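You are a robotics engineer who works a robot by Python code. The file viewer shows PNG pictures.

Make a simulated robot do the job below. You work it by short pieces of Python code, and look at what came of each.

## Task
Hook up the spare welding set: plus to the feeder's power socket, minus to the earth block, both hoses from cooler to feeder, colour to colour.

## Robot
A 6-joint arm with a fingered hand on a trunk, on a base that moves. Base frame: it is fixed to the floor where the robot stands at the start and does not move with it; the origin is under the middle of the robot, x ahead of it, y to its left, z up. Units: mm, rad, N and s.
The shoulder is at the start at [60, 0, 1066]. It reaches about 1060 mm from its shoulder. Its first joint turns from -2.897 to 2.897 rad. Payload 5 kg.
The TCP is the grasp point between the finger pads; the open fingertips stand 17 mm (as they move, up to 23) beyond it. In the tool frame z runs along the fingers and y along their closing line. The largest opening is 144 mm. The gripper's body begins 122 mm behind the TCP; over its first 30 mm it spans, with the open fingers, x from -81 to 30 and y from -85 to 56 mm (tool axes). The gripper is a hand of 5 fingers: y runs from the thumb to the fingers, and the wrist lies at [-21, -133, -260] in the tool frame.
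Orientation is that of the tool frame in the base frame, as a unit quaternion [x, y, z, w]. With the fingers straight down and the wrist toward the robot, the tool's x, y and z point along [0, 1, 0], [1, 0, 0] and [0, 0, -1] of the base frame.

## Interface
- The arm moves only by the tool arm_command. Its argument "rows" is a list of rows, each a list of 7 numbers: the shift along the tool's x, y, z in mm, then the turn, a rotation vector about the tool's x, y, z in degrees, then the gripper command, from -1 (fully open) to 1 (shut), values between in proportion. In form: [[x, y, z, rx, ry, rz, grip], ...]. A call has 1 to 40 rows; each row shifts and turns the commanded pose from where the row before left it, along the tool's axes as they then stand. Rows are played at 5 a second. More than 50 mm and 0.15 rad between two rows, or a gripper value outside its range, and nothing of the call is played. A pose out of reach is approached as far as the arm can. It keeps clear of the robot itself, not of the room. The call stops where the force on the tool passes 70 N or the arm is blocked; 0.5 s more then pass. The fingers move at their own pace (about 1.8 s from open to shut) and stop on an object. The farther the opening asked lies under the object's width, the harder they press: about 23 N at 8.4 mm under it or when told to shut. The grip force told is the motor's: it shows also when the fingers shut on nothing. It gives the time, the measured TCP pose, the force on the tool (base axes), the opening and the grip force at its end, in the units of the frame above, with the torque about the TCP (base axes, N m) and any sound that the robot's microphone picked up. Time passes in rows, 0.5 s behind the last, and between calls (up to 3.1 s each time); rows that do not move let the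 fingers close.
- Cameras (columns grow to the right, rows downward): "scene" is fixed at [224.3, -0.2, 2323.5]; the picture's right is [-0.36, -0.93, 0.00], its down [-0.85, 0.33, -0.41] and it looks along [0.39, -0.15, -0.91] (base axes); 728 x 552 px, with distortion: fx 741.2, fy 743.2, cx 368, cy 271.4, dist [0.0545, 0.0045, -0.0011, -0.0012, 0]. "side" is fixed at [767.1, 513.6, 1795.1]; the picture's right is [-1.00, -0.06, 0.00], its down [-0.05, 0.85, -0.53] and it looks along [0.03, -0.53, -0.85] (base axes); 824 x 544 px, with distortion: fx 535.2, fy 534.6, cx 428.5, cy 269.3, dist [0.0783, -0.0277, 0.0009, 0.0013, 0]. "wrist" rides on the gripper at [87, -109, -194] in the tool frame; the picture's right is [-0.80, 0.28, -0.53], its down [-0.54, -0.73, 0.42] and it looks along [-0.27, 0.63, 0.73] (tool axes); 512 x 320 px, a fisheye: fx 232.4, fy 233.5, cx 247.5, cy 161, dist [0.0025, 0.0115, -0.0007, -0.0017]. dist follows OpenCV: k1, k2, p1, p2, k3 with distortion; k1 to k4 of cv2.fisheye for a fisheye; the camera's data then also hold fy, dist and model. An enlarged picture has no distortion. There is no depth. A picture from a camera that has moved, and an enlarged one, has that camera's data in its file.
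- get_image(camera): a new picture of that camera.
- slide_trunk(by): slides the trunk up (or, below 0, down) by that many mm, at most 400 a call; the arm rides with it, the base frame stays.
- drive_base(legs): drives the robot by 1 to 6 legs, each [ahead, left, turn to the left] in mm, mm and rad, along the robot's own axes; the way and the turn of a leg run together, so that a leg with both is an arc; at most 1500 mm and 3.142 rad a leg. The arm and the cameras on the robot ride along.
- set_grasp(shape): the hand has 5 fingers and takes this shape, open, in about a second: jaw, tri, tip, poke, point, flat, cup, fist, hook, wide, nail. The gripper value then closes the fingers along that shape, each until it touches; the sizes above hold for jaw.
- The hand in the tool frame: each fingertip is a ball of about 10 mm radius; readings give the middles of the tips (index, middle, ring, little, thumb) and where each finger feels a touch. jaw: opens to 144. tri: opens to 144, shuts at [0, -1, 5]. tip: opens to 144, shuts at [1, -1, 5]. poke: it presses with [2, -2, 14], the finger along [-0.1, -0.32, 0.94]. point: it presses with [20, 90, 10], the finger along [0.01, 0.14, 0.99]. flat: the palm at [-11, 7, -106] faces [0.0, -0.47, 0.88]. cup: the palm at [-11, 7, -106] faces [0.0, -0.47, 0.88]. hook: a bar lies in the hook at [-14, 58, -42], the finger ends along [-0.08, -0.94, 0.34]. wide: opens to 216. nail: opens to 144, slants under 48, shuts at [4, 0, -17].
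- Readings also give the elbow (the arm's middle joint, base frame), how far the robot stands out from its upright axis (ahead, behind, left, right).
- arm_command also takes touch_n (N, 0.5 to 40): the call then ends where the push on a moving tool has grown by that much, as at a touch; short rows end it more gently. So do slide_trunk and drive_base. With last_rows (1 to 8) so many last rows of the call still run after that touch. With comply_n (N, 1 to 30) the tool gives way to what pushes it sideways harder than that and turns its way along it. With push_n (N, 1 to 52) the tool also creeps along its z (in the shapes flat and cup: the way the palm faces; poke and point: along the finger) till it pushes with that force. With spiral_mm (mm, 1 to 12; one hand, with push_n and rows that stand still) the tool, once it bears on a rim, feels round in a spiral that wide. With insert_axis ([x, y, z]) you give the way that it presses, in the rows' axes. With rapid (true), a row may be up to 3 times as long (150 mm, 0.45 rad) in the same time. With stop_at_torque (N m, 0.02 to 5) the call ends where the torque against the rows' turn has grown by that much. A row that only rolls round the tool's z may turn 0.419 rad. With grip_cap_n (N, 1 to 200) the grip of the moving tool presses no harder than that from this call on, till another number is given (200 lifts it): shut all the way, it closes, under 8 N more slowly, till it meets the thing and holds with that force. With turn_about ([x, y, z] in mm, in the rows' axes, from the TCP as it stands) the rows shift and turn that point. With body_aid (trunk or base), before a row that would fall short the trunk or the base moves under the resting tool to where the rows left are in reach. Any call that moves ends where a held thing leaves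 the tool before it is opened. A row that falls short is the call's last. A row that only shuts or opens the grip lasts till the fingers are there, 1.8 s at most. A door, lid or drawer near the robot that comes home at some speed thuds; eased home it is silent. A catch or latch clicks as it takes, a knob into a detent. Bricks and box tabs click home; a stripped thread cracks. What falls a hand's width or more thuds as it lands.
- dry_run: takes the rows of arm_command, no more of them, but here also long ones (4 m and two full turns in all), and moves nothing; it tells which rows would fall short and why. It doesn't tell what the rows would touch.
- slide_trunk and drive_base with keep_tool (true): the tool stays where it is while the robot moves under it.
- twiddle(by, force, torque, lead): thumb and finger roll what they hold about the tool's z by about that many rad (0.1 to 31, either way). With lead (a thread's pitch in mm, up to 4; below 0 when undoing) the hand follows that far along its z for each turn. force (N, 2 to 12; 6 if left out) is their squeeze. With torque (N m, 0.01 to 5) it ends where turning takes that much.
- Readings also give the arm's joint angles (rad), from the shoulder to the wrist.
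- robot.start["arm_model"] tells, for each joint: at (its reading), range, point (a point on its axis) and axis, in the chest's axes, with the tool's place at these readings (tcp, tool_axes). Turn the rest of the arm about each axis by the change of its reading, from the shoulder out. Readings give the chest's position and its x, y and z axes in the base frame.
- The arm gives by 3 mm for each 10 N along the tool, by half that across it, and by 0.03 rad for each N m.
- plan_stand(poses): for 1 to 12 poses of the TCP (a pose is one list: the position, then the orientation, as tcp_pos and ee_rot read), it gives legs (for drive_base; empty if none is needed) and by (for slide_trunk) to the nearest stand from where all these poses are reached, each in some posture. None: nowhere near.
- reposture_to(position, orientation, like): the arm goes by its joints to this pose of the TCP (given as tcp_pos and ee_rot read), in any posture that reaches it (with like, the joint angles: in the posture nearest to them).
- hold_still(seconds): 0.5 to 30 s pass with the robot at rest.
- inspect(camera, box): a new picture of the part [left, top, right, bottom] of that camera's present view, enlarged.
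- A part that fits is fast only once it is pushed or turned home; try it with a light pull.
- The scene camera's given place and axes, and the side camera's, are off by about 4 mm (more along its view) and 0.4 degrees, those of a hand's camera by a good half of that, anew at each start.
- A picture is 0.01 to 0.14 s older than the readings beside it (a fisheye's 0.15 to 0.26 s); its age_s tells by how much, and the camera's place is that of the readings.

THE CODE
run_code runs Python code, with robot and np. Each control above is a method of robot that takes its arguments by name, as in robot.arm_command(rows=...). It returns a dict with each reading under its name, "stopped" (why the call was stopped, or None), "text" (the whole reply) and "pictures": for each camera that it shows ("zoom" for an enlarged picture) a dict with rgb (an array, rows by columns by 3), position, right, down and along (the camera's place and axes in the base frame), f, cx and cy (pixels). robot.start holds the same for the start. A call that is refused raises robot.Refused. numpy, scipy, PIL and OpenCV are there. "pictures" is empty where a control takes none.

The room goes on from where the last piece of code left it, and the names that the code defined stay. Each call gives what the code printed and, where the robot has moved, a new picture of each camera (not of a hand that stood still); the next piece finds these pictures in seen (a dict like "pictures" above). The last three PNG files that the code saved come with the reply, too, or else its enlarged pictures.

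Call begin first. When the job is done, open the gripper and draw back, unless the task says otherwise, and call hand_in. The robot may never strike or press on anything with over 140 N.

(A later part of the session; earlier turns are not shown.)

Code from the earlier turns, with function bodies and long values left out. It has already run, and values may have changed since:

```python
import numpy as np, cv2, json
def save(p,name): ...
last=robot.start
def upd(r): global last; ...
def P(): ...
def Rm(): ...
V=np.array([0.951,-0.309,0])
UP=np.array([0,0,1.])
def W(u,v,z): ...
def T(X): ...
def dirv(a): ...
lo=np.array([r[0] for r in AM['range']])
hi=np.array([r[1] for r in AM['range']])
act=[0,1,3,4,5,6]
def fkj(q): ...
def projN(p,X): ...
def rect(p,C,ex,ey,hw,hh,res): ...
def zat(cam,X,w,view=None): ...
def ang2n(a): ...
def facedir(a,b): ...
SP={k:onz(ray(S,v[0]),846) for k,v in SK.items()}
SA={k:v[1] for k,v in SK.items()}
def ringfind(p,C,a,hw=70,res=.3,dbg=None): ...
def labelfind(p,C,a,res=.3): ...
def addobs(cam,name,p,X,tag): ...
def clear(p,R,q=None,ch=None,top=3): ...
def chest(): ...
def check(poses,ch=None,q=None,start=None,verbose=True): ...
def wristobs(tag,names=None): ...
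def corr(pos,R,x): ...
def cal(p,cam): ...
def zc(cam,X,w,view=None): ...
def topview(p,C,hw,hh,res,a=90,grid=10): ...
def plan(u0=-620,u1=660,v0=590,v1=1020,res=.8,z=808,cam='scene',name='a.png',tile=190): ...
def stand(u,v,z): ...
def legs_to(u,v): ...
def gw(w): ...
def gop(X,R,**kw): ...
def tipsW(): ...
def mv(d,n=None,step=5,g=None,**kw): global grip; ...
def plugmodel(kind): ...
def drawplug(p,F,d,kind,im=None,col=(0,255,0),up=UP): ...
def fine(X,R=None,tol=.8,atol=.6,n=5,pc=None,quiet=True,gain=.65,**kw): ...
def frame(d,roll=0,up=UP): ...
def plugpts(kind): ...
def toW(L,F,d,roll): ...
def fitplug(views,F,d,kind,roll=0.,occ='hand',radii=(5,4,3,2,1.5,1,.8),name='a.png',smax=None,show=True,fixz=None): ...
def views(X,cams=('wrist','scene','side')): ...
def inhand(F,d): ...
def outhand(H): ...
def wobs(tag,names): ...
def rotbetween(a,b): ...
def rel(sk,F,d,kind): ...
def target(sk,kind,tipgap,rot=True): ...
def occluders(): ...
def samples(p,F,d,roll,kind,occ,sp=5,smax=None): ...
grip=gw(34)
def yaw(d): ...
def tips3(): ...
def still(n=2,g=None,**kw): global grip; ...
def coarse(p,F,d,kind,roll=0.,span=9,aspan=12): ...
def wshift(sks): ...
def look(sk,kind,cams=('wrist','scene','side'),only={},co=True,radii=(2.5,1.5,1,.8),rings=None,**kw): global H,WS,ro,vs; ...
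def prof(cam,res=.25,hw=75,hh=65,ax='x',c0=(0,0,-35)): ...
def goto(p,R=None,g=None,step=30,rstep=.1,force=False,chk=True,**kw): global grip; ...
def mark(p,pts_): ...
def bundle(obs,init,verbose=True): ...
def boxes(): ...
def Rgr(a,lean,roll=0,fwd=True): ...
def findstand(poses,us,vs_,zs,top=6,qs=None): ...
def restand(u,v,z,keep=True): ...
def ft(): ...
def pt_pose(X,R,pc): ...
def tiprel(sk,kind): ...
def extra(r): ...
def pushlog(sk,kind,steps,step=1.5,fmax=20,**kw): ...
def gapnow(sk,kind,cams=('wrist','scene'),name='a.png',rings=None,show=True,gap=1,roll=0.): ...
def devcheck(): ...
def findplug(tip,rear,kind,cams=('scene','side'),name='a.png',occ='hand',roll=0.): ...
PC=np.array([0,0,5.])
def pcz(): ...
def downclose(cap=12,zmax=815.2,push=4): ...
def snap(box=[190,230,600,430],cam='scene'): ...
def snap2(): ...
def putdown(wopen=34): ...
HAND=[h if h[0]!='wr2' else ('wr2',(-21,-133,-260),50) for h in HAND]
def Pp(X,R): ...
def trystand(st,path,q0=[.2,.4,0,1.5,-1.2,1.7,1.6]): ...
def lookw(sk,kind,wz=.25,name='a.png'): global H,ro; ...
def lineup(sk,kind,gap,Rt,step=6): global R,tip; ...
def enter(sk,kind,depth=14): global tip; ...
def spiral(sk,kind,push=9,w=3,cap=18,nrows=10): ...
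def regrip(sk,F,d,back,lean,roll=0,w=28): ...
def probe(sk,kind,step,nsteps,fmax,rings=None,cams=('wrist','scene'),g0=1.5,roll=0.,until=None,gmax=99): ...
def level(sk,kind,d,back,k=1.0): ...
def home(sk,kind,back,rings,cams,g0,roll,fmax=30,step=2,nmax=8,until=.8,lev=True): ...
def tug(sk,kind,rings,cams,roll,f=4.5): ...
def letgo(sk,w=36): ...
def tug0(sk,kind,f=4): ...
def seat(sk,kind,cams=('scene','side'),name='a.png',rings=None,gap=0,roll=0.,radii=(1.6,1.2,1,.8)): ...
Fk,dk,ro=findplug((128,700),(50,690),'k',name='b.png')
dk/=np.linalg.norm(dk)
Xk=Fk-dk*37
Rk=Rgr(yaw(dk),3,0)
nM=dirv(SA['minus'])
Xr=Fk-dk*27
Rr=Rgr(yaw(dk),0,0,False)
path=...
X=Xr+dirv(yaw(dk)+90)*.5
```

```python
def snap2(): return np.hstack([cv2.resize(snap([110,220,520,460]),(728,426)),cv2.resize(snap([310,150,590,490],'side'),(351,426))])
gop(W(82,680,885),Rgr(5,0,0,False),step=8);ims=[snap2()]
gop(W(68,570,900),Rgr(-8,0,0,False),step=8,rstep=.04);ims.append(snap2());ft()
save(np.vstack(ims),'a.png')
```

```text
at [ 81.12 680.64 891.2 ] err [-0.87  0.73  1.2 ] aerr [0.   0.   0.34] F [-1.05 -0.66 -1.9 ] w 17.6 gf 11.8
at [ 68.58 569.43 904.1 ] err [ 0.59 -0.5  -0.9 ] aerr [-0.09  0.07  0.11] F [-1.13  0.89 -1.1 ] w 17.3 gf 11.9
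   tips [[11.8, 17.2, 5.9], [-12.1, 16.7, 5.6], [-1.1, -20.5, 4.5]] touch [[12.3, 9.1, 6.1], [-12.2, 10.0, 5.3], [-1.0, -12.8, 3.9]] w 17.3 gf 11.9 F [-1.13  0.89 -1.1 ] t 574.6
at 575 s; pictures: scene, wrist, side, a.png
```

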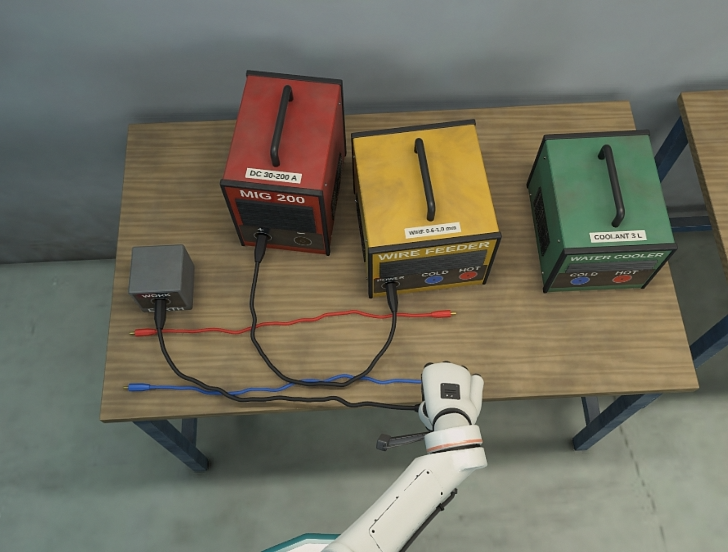

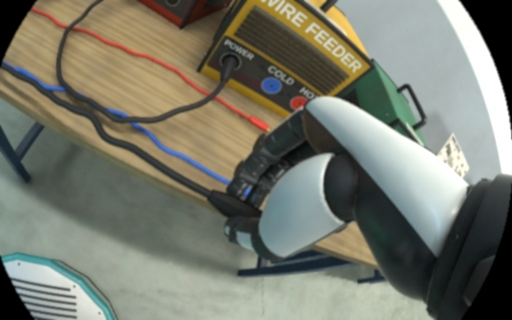

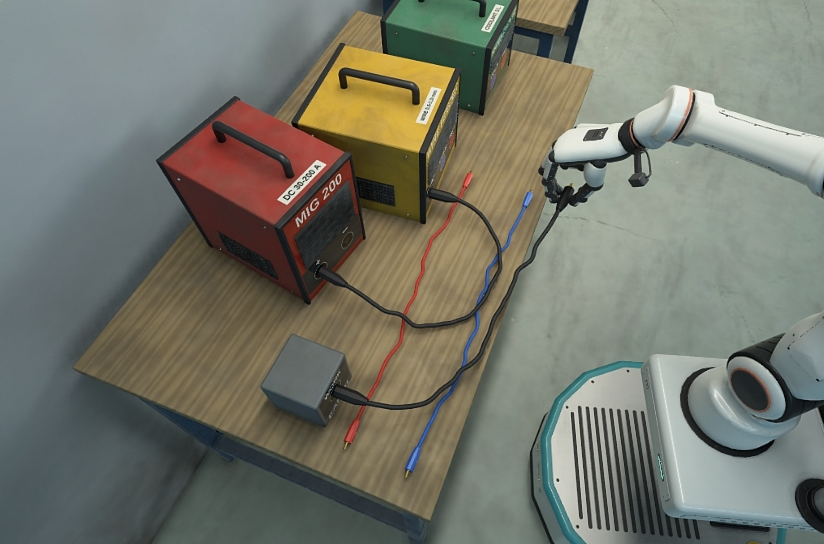

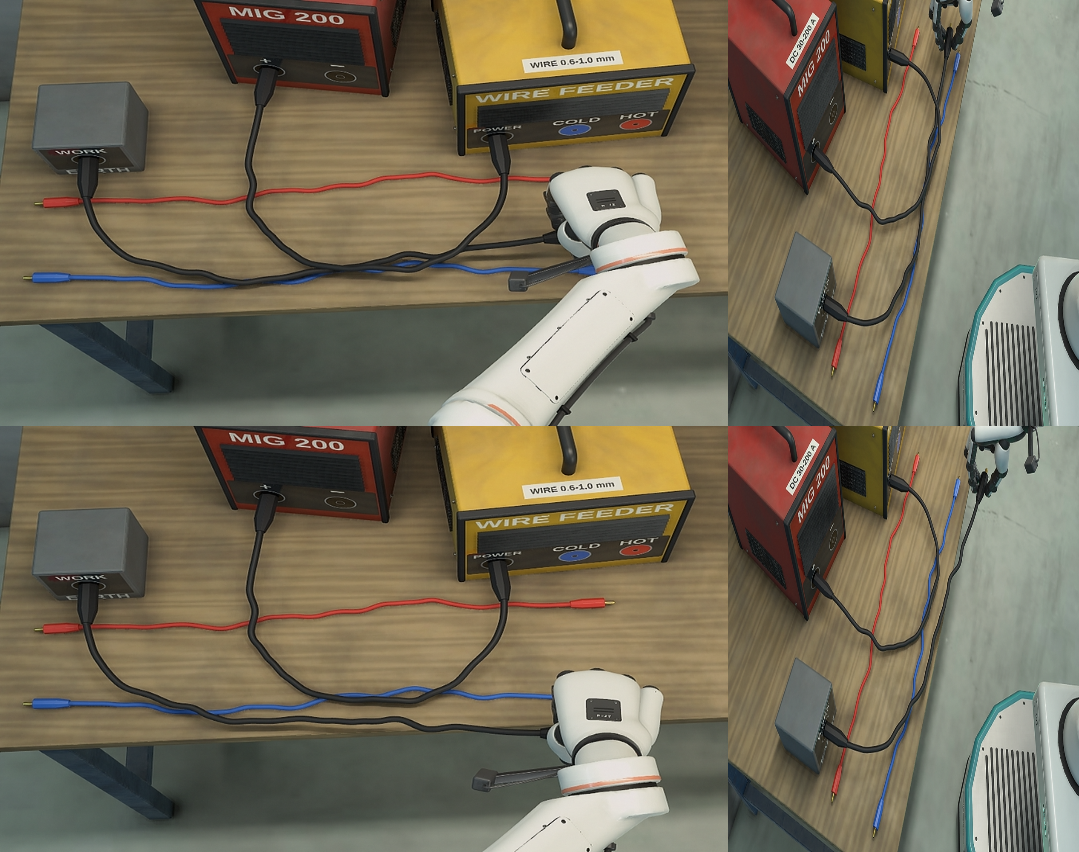

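```python
gop(W(20,620,990),Rgr(15,0,0,False),step=12,rstep=.05)
gop(W(-70,750,970),Rgr(50,0,0,False),step=12,rstep=.05);ims=[snap2()]
gop(W(-100,758,840),Rgr(60,0,0,False),step=10,rstep=.05);ims.append(snap2());ft()
save(np.vstack(ims),'a.png')
```

```text
at [ 19.47 619.92 994.6 ] err [-0.52 -0.   -0.4 ] aerr [-0.16 -0.3  -0.49] F [0.82 0.37 0.3 ] w 17.4 gf 11.4
at [-69.47 750.31 975.1 ] err [0.52 0.4  0.1 ] aerr [ 0.18  0.32 -0.15] F [-0.12  0.38 -0.8 ] w 15.9 gf 12.4
at [-99.14 758.13 845.3 ] err [0.85 0.22 0.3 ] aerr [-0.13 -0.1   0.1 ] F [-0.06  0.19 -0.1 ] w 15.9 gf 12.1
   tips [[11.8, 17.2, 5.9], [-13.8, 17.1, 6.0], [-1.2, -21.6, 4.6]] touch [[12.3, 8.7, 5.9], [-12.8, 9.1, 4.2], [-1.0, -13.3, 4.0]] w 15.9 gf 12.1 F [-0.06  0.19 -0.1 ] t 584.4
at 584 s; pictures: scene, wrist, side, a.png
```

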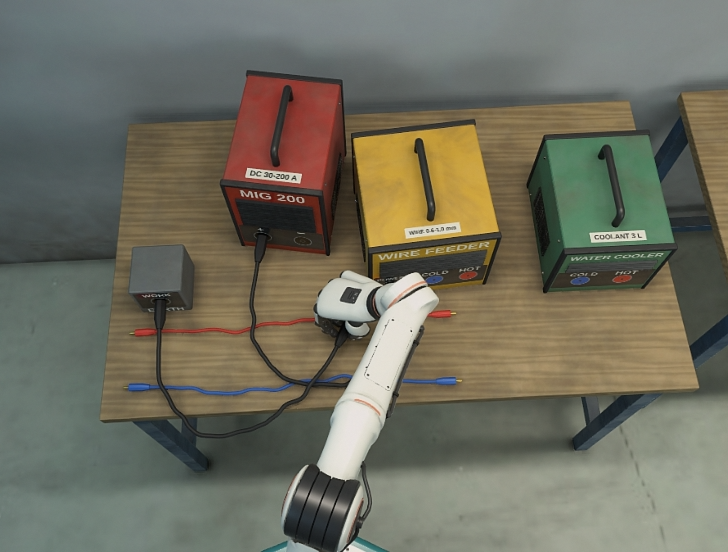

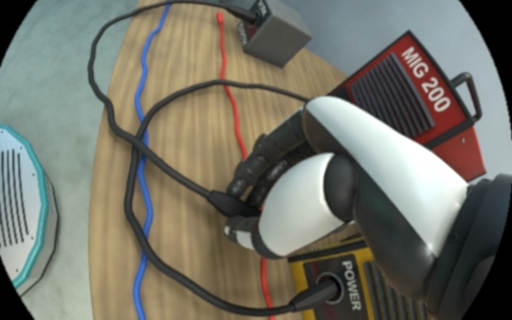

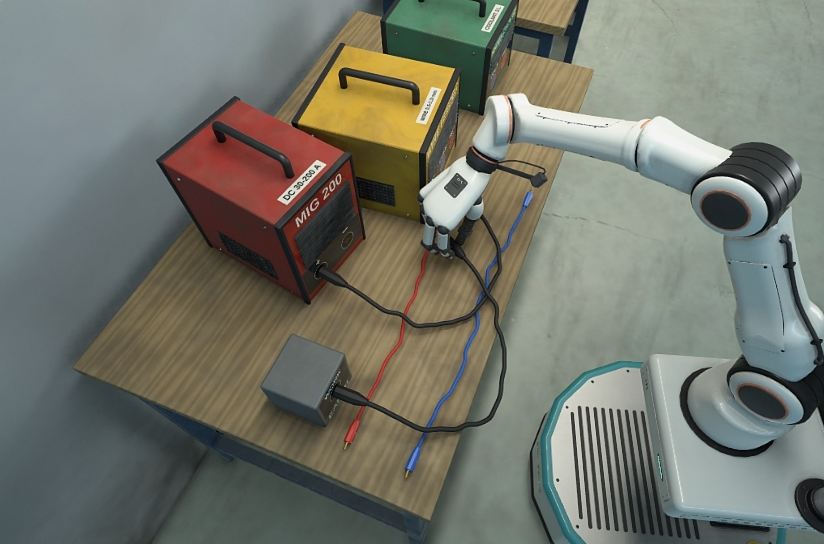

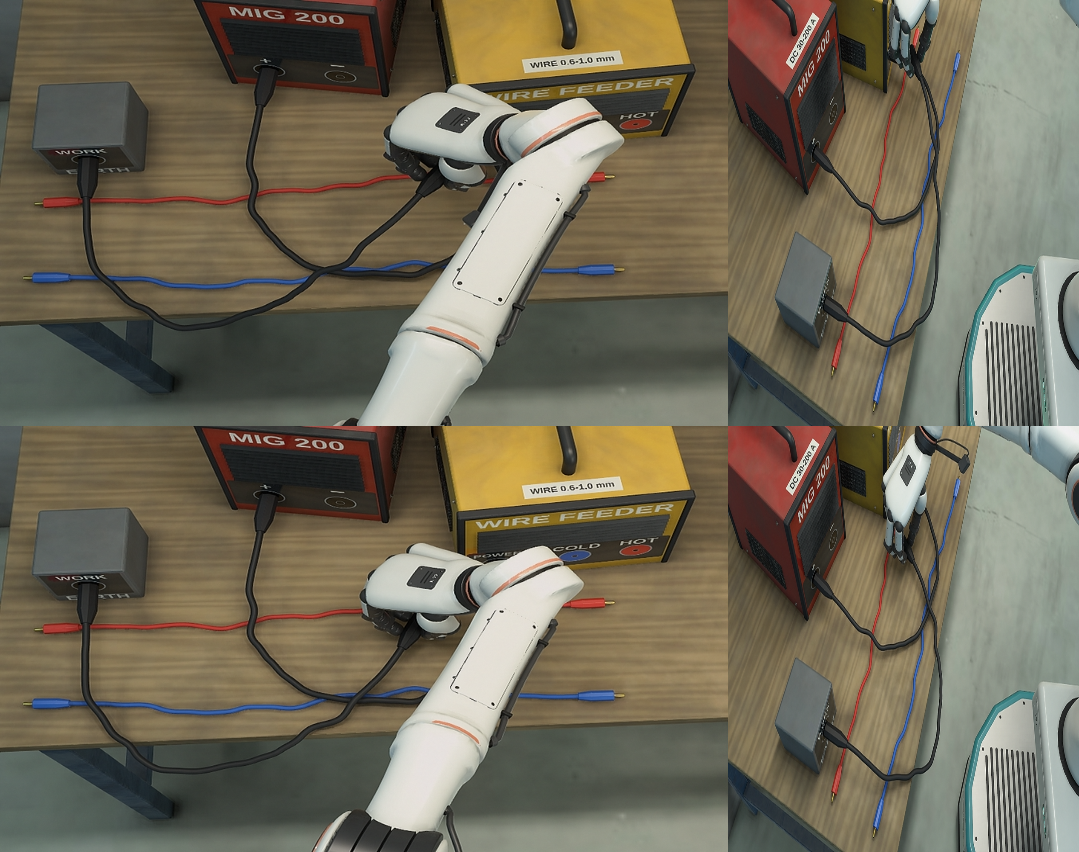

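```python
print(T(P()), grip)
```

```text
[-99.14 758.13 845.3 ] 1.0
at 584 s; pictures: none, as the robot has not moved
```

```python
print(HAND)
plan()
snap()
```

```text
[('idxK', (21, 42, -88), 13), ('idxP', (10, 52, -45), 12), ('litK', (-68, 30, -100), 14), ('midP', (-12, 52, -48), 12), ('rinP', (-38, 48, -52), 12), ('litP', (-60, 40, -62), 12), ('rinD', (-36, 18, -52), 11), ('litD', (-55, 12, -64), 11), ('palm1', (10, 0, -130), 23), ('palm2', (-58, 0, -130), 23), ('palm3', (5, -50, -165), 28), ('palm4', (-52, -50, -165), 28), ('thB', (8, -45, -105), 24), ('thM', (0, -52, -42), 13), ('wr', (-21, -91, -204), 45), ('wr2', (-21, -133, -260), 50), ('cam', (91, -119, -206), 23), ('rod', (45, -100, -200), 12)]
at 584 s; pictures: a.png
```

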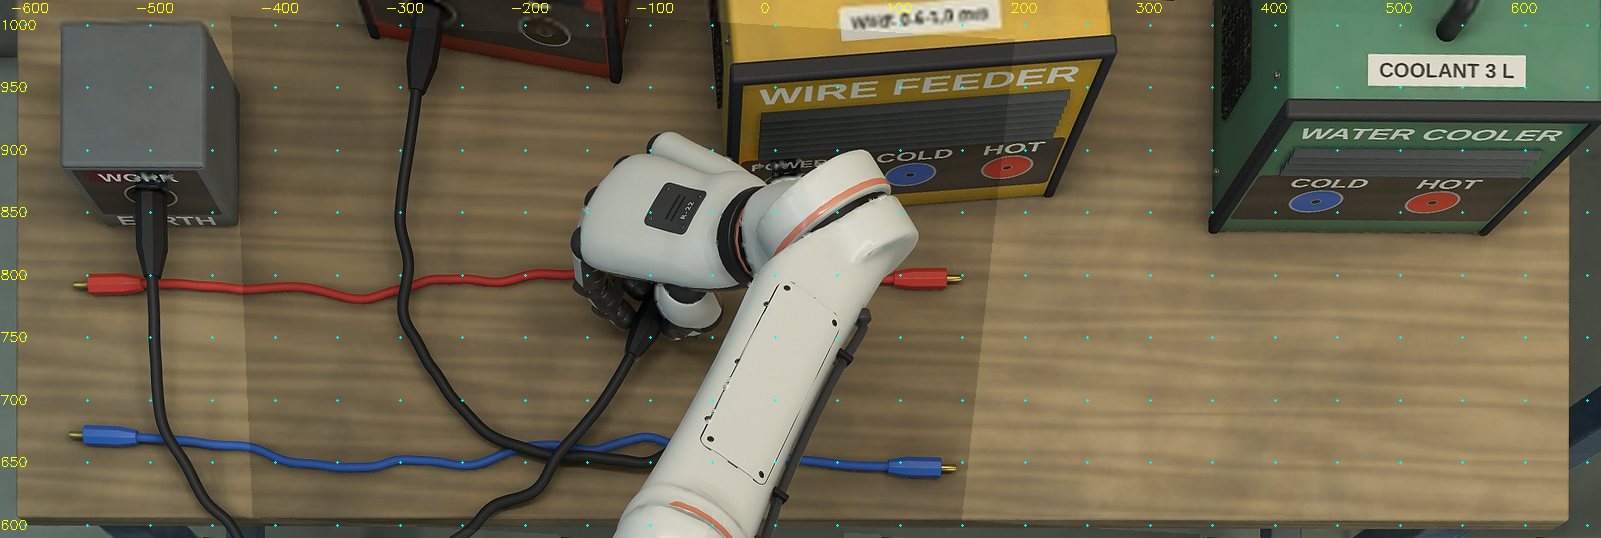

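```python
ps=[robot.get_image(camera=c)['pictures'][c]['rgb'] for c in ('scene','side','wrist')]
h=max(p.shape[0] for p in ps)
save(np.hstack([np.pad(p,((0,h-p.shape[0]),(0,0),(0,0))) for p in ps[:2]]),'a.png');save(cv2.resize(ps[2],None,fx=2,fy=2),'b.png')
print(tips3());ft()
```

```text
[[-119.9, 756.5, 839.4], [-107.1, 778.6, 839.2], [-79.8, 748.4, 840.8]]
   tips [[11.8, 17.2, 5.9], [-13.8, 17.1, 6.0], [-1.2, -21.6, 4.6]] touch [[12.3, 8.7, 5.9], [-12.8, 9.1, 4.2], [-1.0, -13.3, 4.0]] w 15.9 gf 12.1 F [-0.06  0.19 -0.1 ] t 584.4
at 584 s; pictures: a.png, b.png
```

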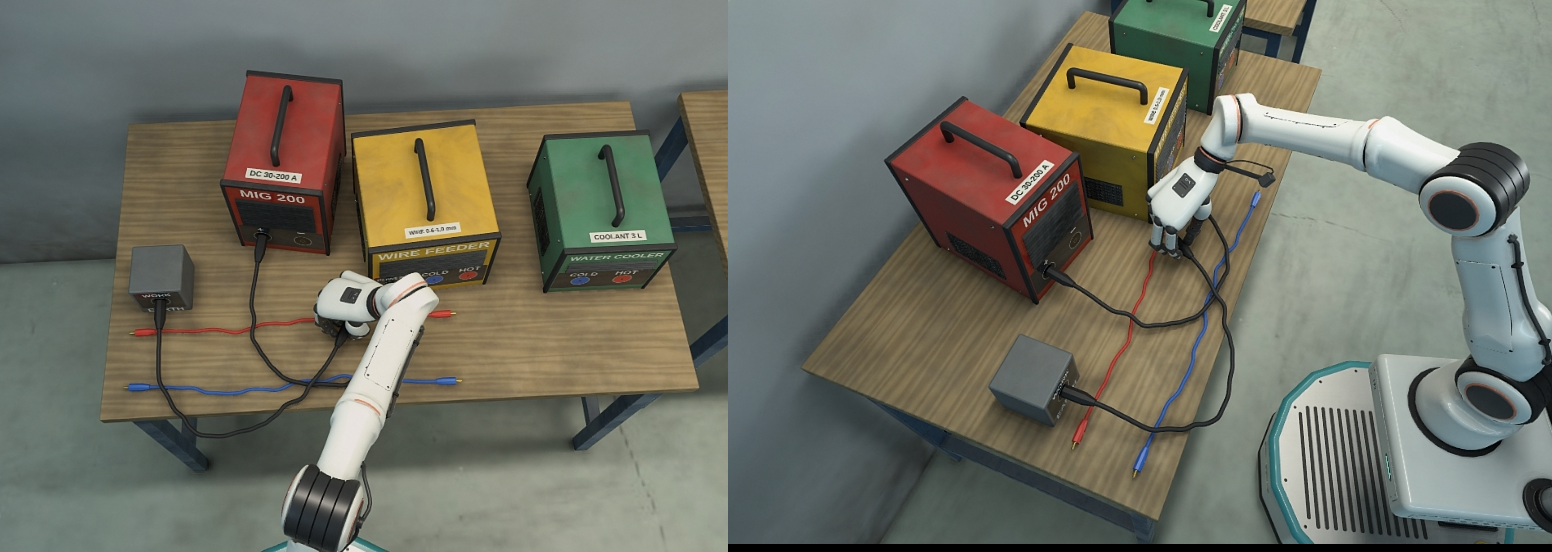

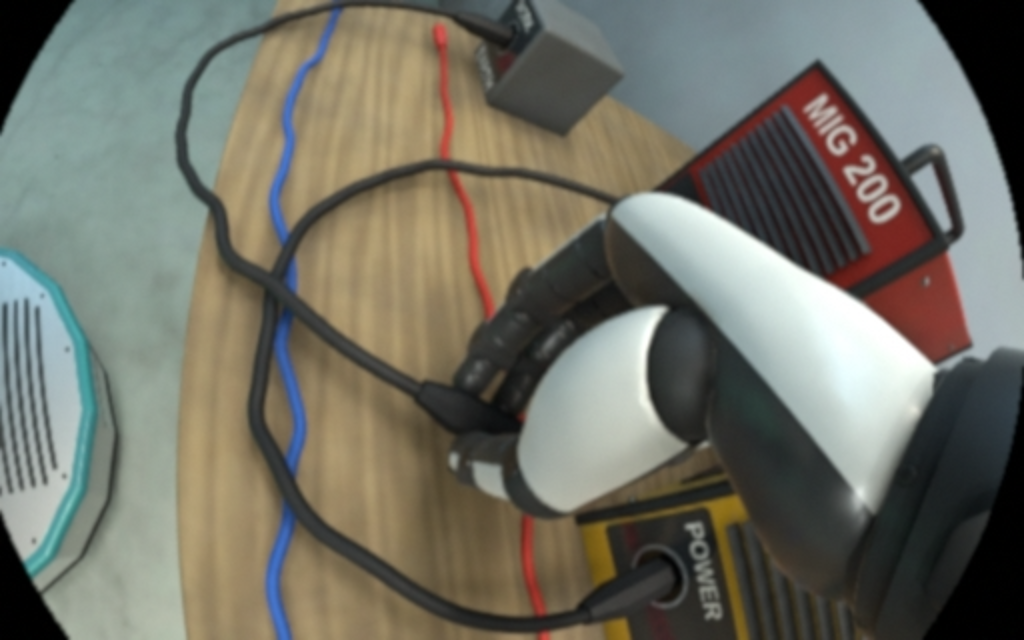

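```python
mv(-V*6,step=3)
ims=putdown(34)
save(np.hstack([cv2.resize(i,(500,500)) for i in ims]),'a.png')
print(tips3())
```

```text
at [-99.75 752.57 844.4 ] F [-0.21  0.98 -0.6 ] w 15.8 gf 12.2 stop None
at [-99.63 751.55 817.7 ] F [0.23 0.92 0.5 ] w 15.8 gf 11.9 stop stopped in row 16: the force on the tool changed by as much as was asked; the commanded pose now lies on the row's line, as far along as the tool got
   tips [[11.9, 16.1, 5.7], [-13.8, 17.1, 6.0], [-1.2, -21.6, 4.6]] touch [[11.1, 9.3, 5.8], [-13.3, 8.9, 6.0], [-1.9, -12.2, 5.0]] w 15.8 gf 11.9 F [0.23 0.92 0.5 ] t 589.1
   tips [[11.5, 27.1, 4.3], [-13.2, 26.7, 5.4], [-0.6, -28.1, 4.3]] touch [] w 34.6 gf 0.1 F [ 0.69 -0.51 -0.3 ] t 592.7
[[-128.8, 755.2, 813.1], [-116.1, 776.4, 812.1], [-74.9, 738.2, 813.3]]
at 593 s; pictures: scene, wrist, side, a.png
```

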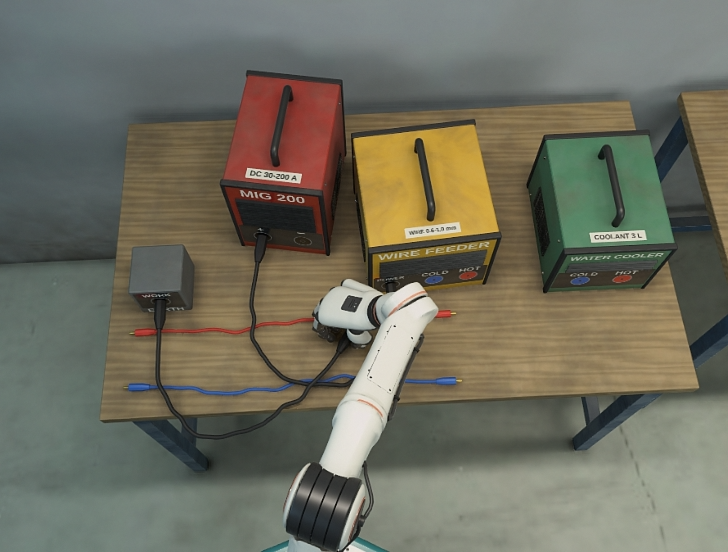

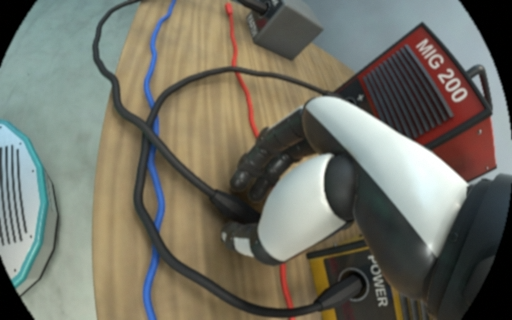

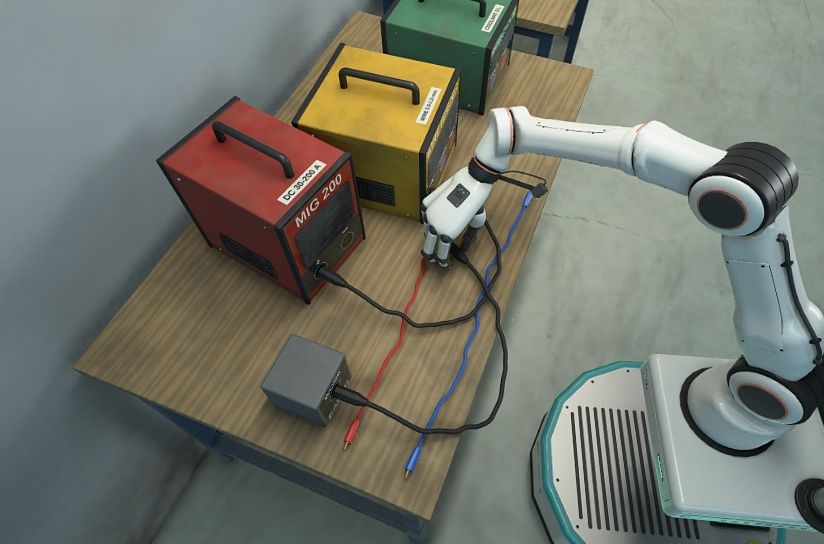

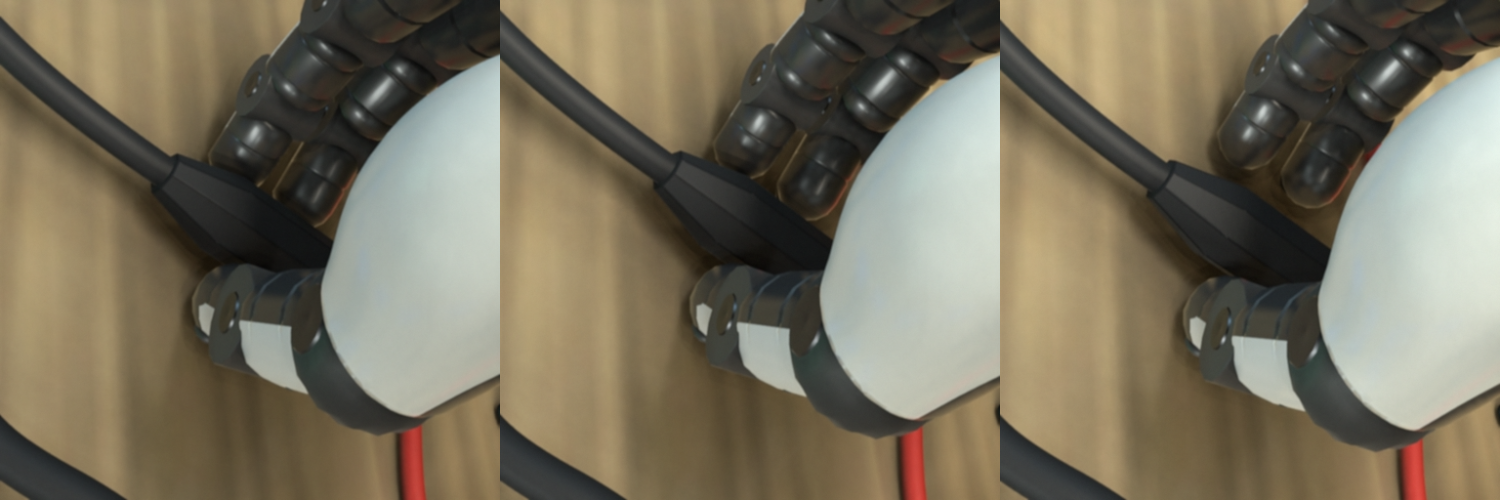

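```python
mv(UP*40,step=8);mv(UP*80-V*40,step=20)
print(np.array(last['joint angles']))
print(lo,hi,act)
a=SA['minus'];n_=dirv(a)
poses=[Pp(W(-100,752,860),Rgr(60,3,2)),Pp(W(-100,752,813),Rgr(60,3,2)),Pp(SP['minus']-n_*125+UP*5,Rgr(a,3.5,27)),Pp(SP['minus']-n_*38,Rgr(a,3.5,27))]
res=findstand(poses,[-500,-400,-300,-200],[100,170,240],[950,1000,1060],qs=[.2,.4,0,1.5,-1.2,1.7,1.6])
```

```text
at [-100.67  751.85  858.6 ] F [ 0.92 -0.23  0.  ] w 34.5 gf 0.1 stop None
at [-100.75  711.65  939.1 ] F [ 0.98 -0.1  -0.4 ] w 34.5 gf 0.2 stop None
[ 0.75  0.34  0.    1.5   0.21  1.56 -2.13]
[-2.86 -0.4   0.    0.03 -2.86 -2.86 -3.  ] [2.86 2.06 0.   2.57 2.86 2.86 3.  ] [0, 1, 3, 4, 5, 6]
(0.32, 0.32, 0.84, -500, 240, 1060, (59, 'fore', 'earth'))
(0.32, 0.32, 0.74, -400, 240, 1000, (59, 'fore', 'earth'))
(0.32, 0.32, 0.72, -400, 240, 1060, (59, 'fore', 'earth'))
(0.31, 0.31, 0.85, -500, 240, 1000, (59, 'fore', 'earth'))
(0.31, 0.31, 0.82, -500, 240, 950, (59, 'fore', 'earth'))
(0.31, 0.31, 0.71, -400, 240, 950, (59, 'fore', 'earth'))
at 596 s; pictures: scene, wrist, side
```

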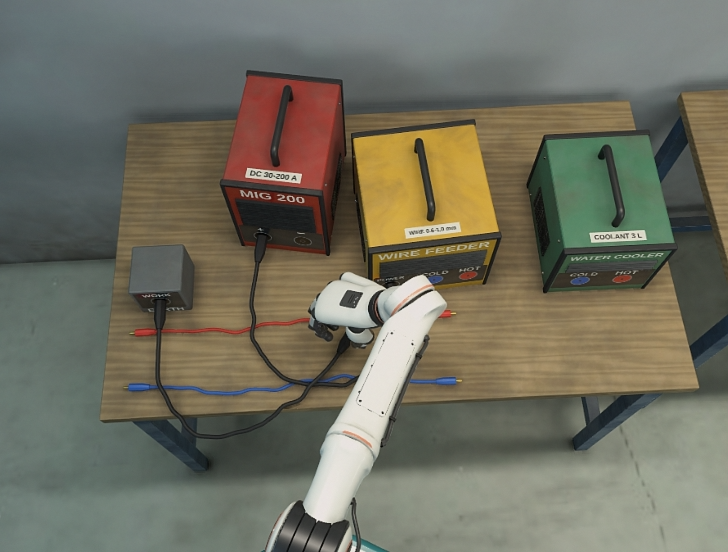

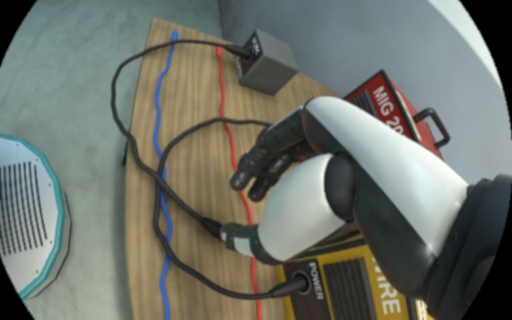

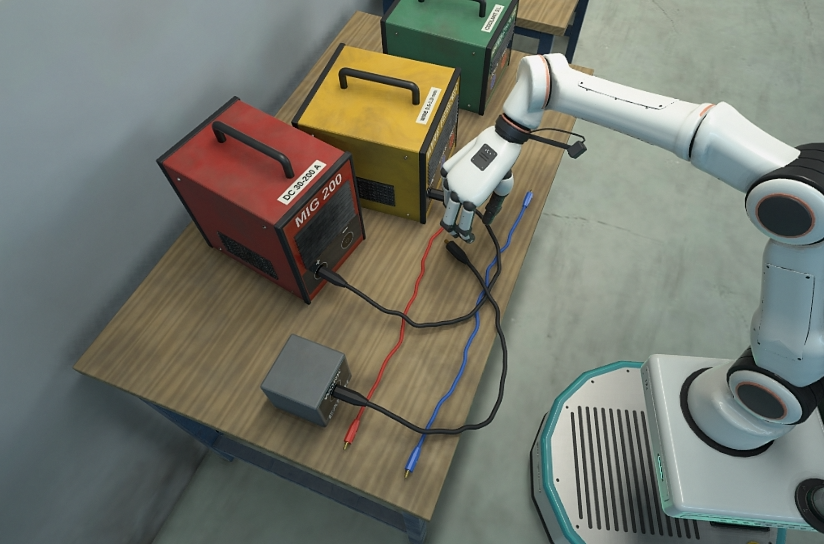

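```python
print(last['text'])
path=[Pp(W(-150,700,1000),Rgr(60,0,0,False))]+[Pp(W(-150,700,1000),Rgr(a_,0,0)) for a_ in (195,150,105,60)]
check(path)
```

```text
t: 595.7
tcp_pos: [708.0, -124.1, 939.1]
ee_rot: [0.407, 0.913, -0.002, -0.001]
force: [-0.4, -0.9, -0.4]
moment: [0.0, 0.01, 0.01]
gripper_width: 34.5
grip_force: 0.2
shape: tri
fingertips: [[11.5, 27.1, 4.3], [-13.2, 26.7, 5.4], [-35.2, -9.3, -78.2], [-52.4, -11.4, -88.2], [-0.6, -28.1, 4.3]]
joint angles: [0.754, 0.34, 0.0, 1.497, 0.206, 1.562, -2.135]
elbow: [325.2, 47.9, 1271.1]
joints allow a turn about the tool's z of: [3.665, -0.698]
trunk travel left (down, up): [-359.0, 231.0]
robot x, y, heading: [155.3, 159.9, -0.006]
stands out: [638.0, 319.0, 319.0, 447.0]
chest position: [157.7, 157.6, 949.7]
chest axes: [[1.0, -0.007, -0.0009], [0.007, 1.0, 0.0006], [0.0009, -0.0006, 1.0]]
  to [-150.  700. 1005.] smin 0.36 marg 0.63 err 0.0 (89, 'litK', 'feedg') [ 0.68  0.23  0.    1.49  0.16  1.63 -2.03]
  to [-150.  700. 1005.] smin 0.35 marg 0.36 err 0.1 (98, 'litP', 'feedg') [ 0.59 -0.04  0.    1.8   0.16  1.   -1.01]
  to [-150.  700. 1005.] smin 0.29 marg 0.29 err 0.1 (101, 'litP', 'feedg') [ 0.35 -0.09  0.    1.86 -0.64  0.96  0.41]
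  to [-150.  700. 1005.] smin 0.36 marg 0.33 err 0.1 (113, 'idxP', 'feedg') [ 0.19  0.11  0.    1.63 -1.14  1.61  1.08]
  to [-150.  700. 1005.] smin 0.22 marg 0.48 err 0.0 (127, 'idxP', 'feedg') [ 0.21  0.42  0.    1.22 -1.43  2.38  1.24]
at 596 s; pictures: none, as the robot has not moved
```

```python
for p,R_ in path[:4]: goto(p,R_,step=35,rstep=.13)
restand(-400,235,1000,keep=True)
gop(W(-250,720,1000),Rgr(75,0,0))
plan(-450,150,590,1020,res=.5)
```

```text
at [-150.17  700.01 1003.9 ] err [-0.19  0.1  -1.1 ] aerr [0.02 0.23 0.46] F [-0.44  0.07 -0.2 ] w 34.5 gf 0.0
at [-148.69  699.02 1005.7 ] err [ 1.29 -0.9   0.7 ] aerr [ 0.12  0.46 -0.24] F [ 0.03  0.22 -0.1 ] w 34.5 gf 0.1
at [-149.28  701.15 1005.6 ] err [0.7  1.23 0.6 ] aerr [ 0.18 -0.59 -0.06] F [0.76 0.56 0.6 ] w 34.5 gf 0.1
at [-151.    699.32 1003.3 ] err [-1.02 -0.59 -1.7 ] aerr [-0.28  0.15  0.02] F [ 0.06 -0.19 -0.8 ] w 34.5 gf 0.1
trunk None
base None
chest [-397.99  241.83 1000.  ] tcp [-150.62  703.65 1003.3 ] [ 0.69 -0.18  0.    2.06 -0.93  1.1   0.92]
at [-250.7   719.81 1003.2 ] err [-0.73 -0.1  -1.8 ] aerr [ 0.01 -0.23  0.01] F [-0.23 -0.92 -0.2 ] w 34.5 gf 0.1
at 612 s; pictures: scene, wrist, side, a.png
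```

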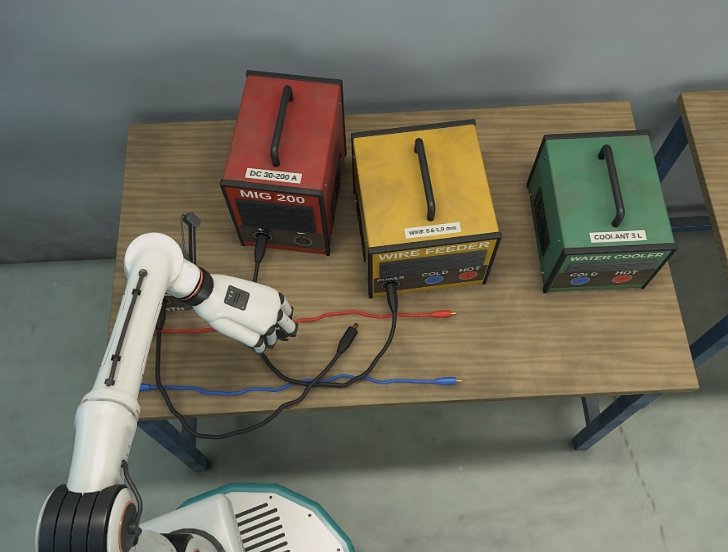

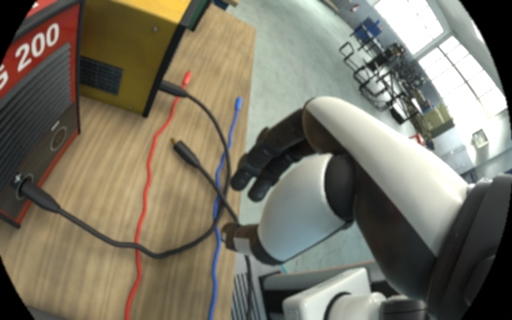

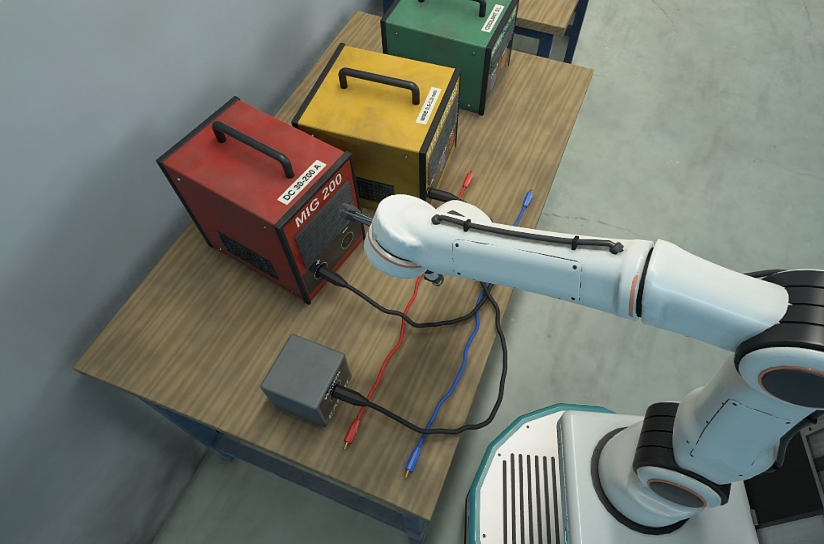

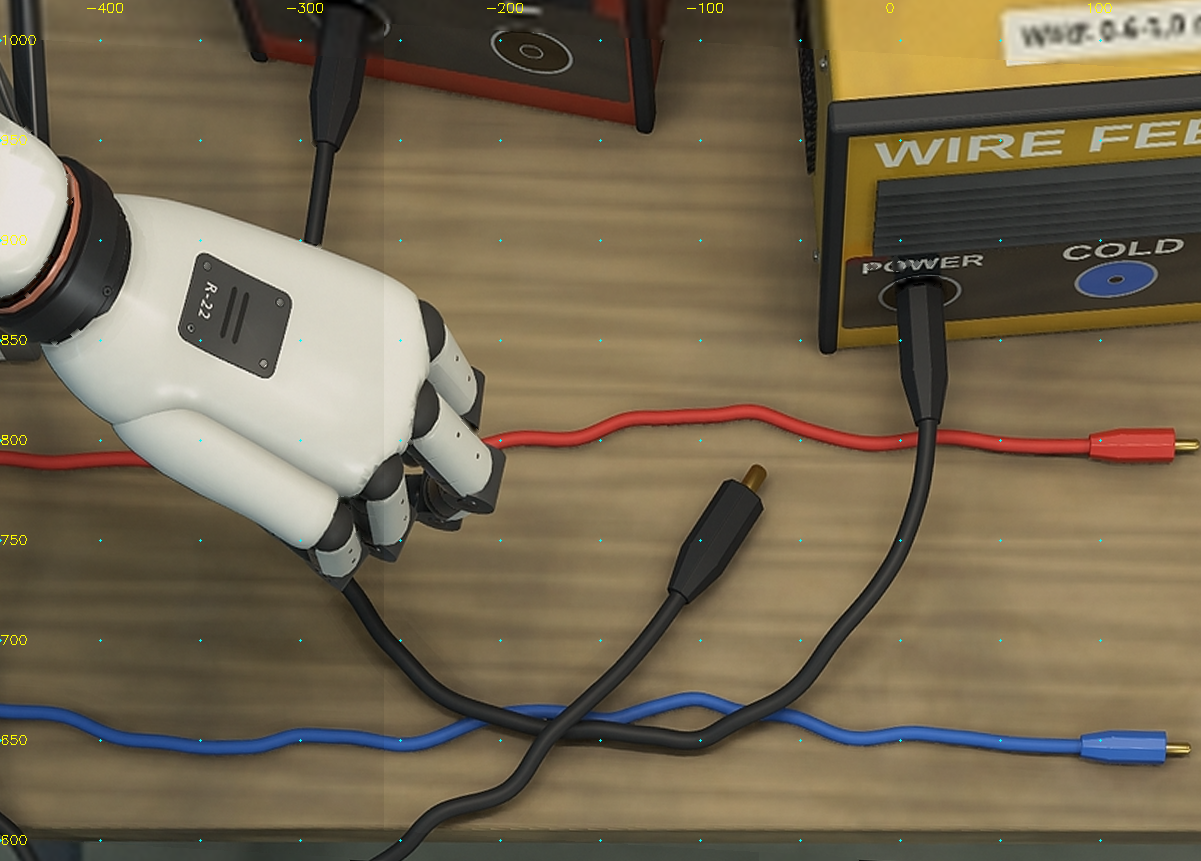

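```python
gop(W(-190,740,930),Rgr(60,3,2))
S=robot.get_image(camera='scene')['pictures']['scene'];upd(robot.hold_still(seconds=.5))
F,d,ro=findplug((-70,787),(-111,722),'k',cams=('scene','wrist'))
print(T(F),T(d),yaw(d),ro)
```

```text
at [-190.21  740.41  935.9 ] err [0.05 0.64 0.91] aerr [-0.04  0.42 -0.21] F [-0.29 -0.09  0.4 ] w 34.5 gf 0.1
fit F [-78.21 770.69 812.6 ] yaw 58.1 pitch -4.9 roll 18.0 good 0.99
[-78.21 770.69 812.6 ] [ 0.53  0.85 -0.08] 58.122928358690395 0.31379860285383043
at 613 s; pictures: scene, wrist, side, a.png
```

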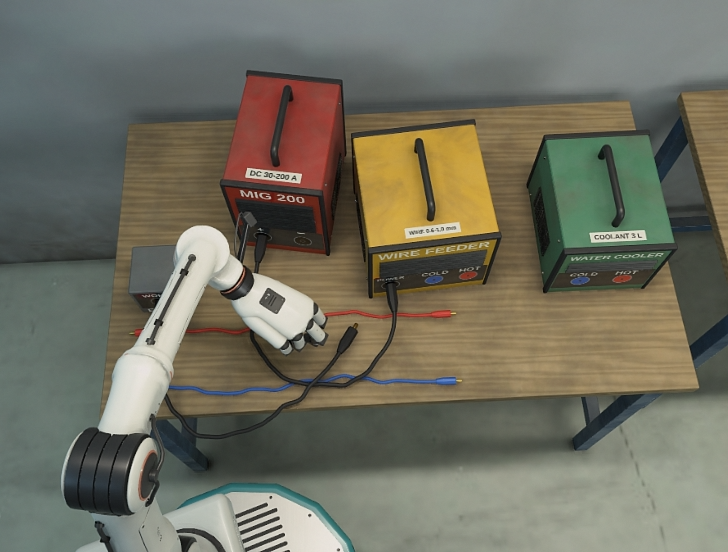

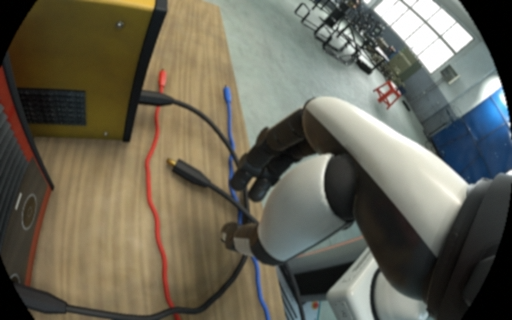

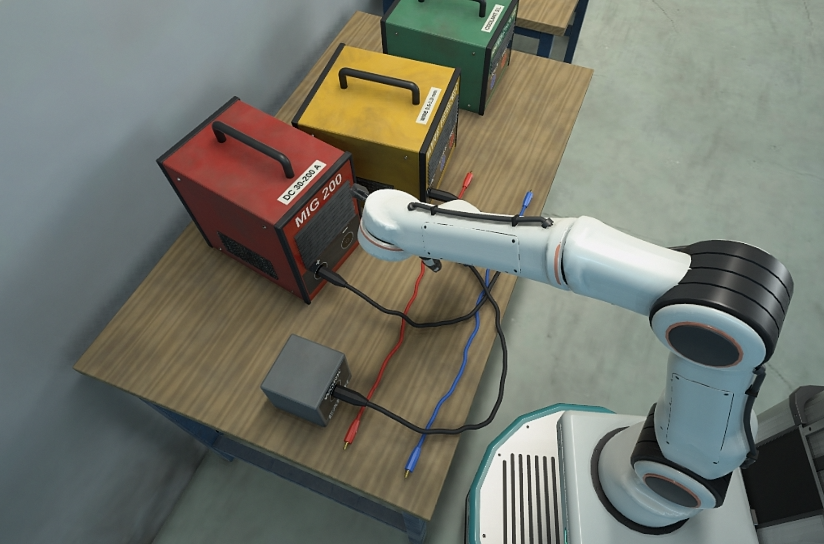

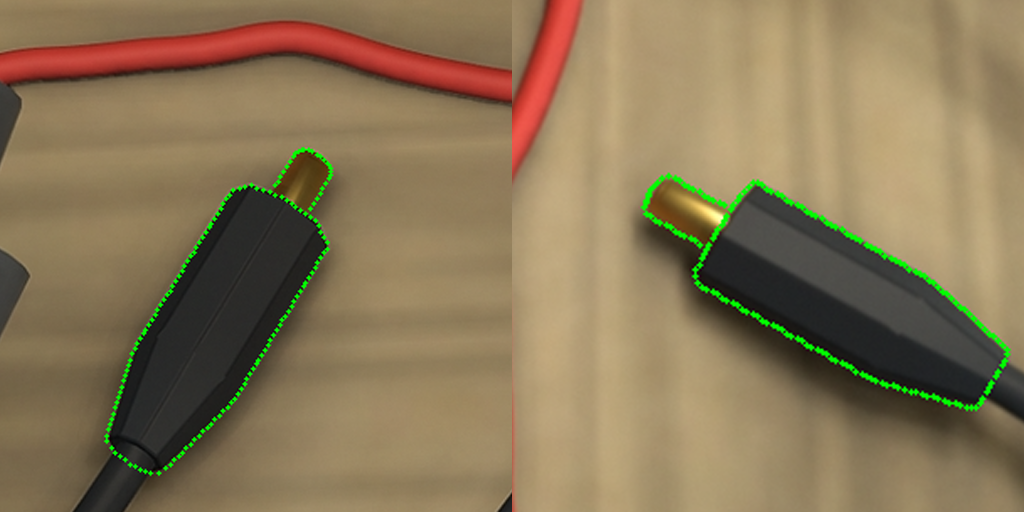

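```python
Rp=Rgr(yaw(d),0,2);Xp=F-d*37.5
gop(Xp+UP*60,Rp,g=gw(40));fine(Xp+UP*22,Rp,n=3)
upd(robot.hold_still(seconds=.5))
vs=[zc(c_,F-d*15,{'wrist':130,'scene':120,'side':135}[c_]) for c_ in ('wrist','scene')]
F2,d2,ro2=fitplug(vs,F,d,'k',roll=ro,radii=(3,2,1.5,1,.8),name='a.png',occ='hand')
print(T(F2-F),inhand(F2,d2),Rm().T@(F2-d2*37.5-P()))
```

```text
at [-98.41 741.33 881.4 ] err [-0.32  2.27  0.62] aerr [-0.05  0.22  0.08] F [-0.45 -1.2   0.1 ] w 40.4 gf 0.1
fine: err [-0.44  0.03  0.12] aerr [0.05 0.09 0.08] F [ 0.32  0.63 -0.6 ] n 2
fit F [-77.03 770.27 810.46] yaw 61.1 pitch -1.2 roll 24.2 good 0.92
[ 1.18 -0.43 -2.14] (array([37.81,  0.74, 32.41]), array([ 1.  , -0.05,  0.02])) [ 0.36  2.6  31.75]
at 619 s; pictures: scene, wrist, side, a.png
```

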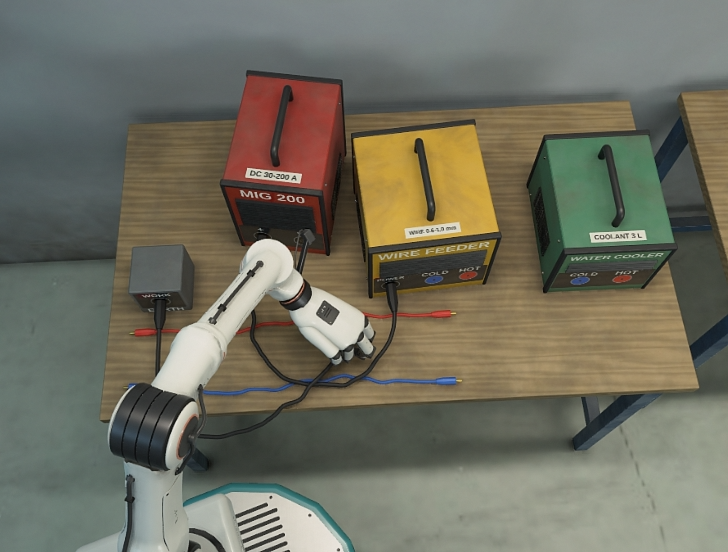

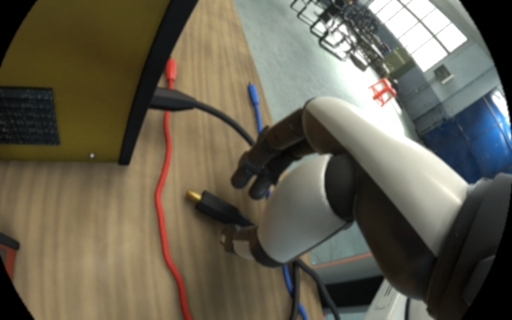

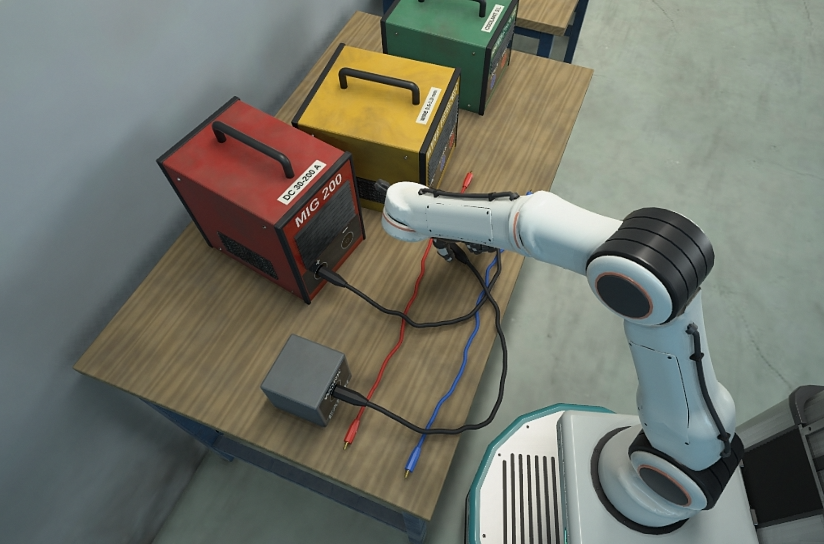

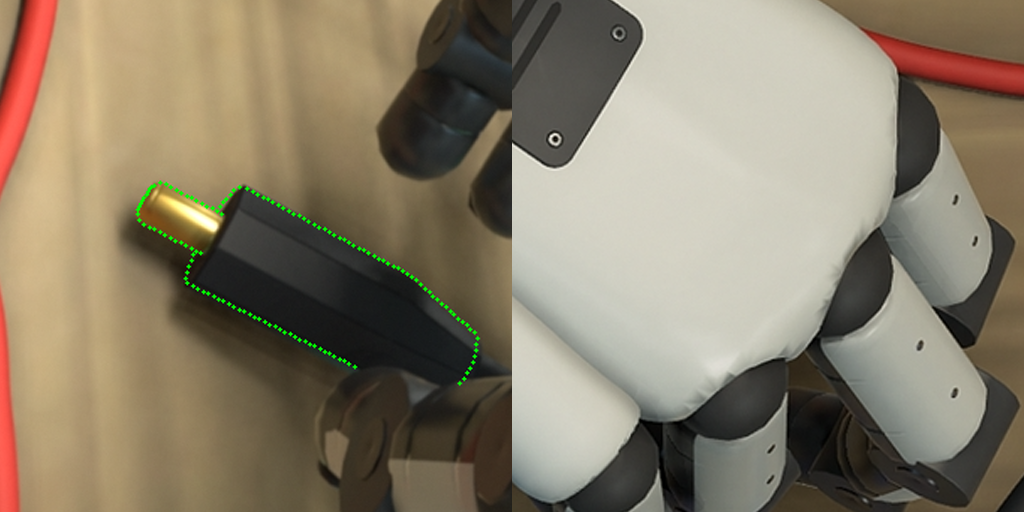

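```python
ok=downclose()
if ok:
    mv(UP*12,step=3);ft();H=inhand(F+UP*12,d)
    save(zc('wrist',P()+Rm()@np.array([15,0,5.]),120),'a.png')
```

```text
at [-98.65 738.83 818.4 ] F [-0.23 -0.6   0.4 ] w 40.9 gf 0.1 stop stopped in row 15: the force on the tool changed by as much as was asked; the commanded pose now lies on the row's line, as far along as the tool got
[[-66.4, 733.4, 814.3], [-79.4, 711.7, 814.7], [-124.0, 754.1, 813.4]]
   tips [[12.3, 30.1, 5.1], [-13.0, 30.5, 4.8], [-0.3, -29.7, 4.0]] touch [[5.0, -34.9, 17.0]] w 40.9 gf 0.1 F [-0.23 -0.6   0.4 ] t 622.5
pinch z 813.5
[[-77.9, 740.1, 812.8], [-93.0, 719.7, 813.2], [-117.8, 749.6, 813.6]] None
   tips [[12.4, 18.8, 5.7], [-12.9, 16.7, 5.2], [-0.4, -20.1, 3.7]] touch [[11.8, 10.9, 5.7], [-11.9, 9.2, 4.9], [0.5, -14.6, 6.1]] w 19.2 gf 11.7 F [-0.32  0.    4.6 ] t 625.9
at [-97.76 738.7  828.7 ] F [ 0.69 -0.83 -1.  ] w 18.8 gf 11.7 stop None
   tips [[12.4, 18.8, 5.7], [-12.3, 16.9, 6.4], [-0.4, -20.1, 3.7]] touch [[12.3, 11.5, 5.3], [-9.8, 8.4, 4.7], [0.5, -12.1, 1.5]] w 18.8 gf 11.7 F [ 0.69 -0.83 -1.  ] t 627.1
at 627 s; pictures: scene, wrist, side, a.png
```

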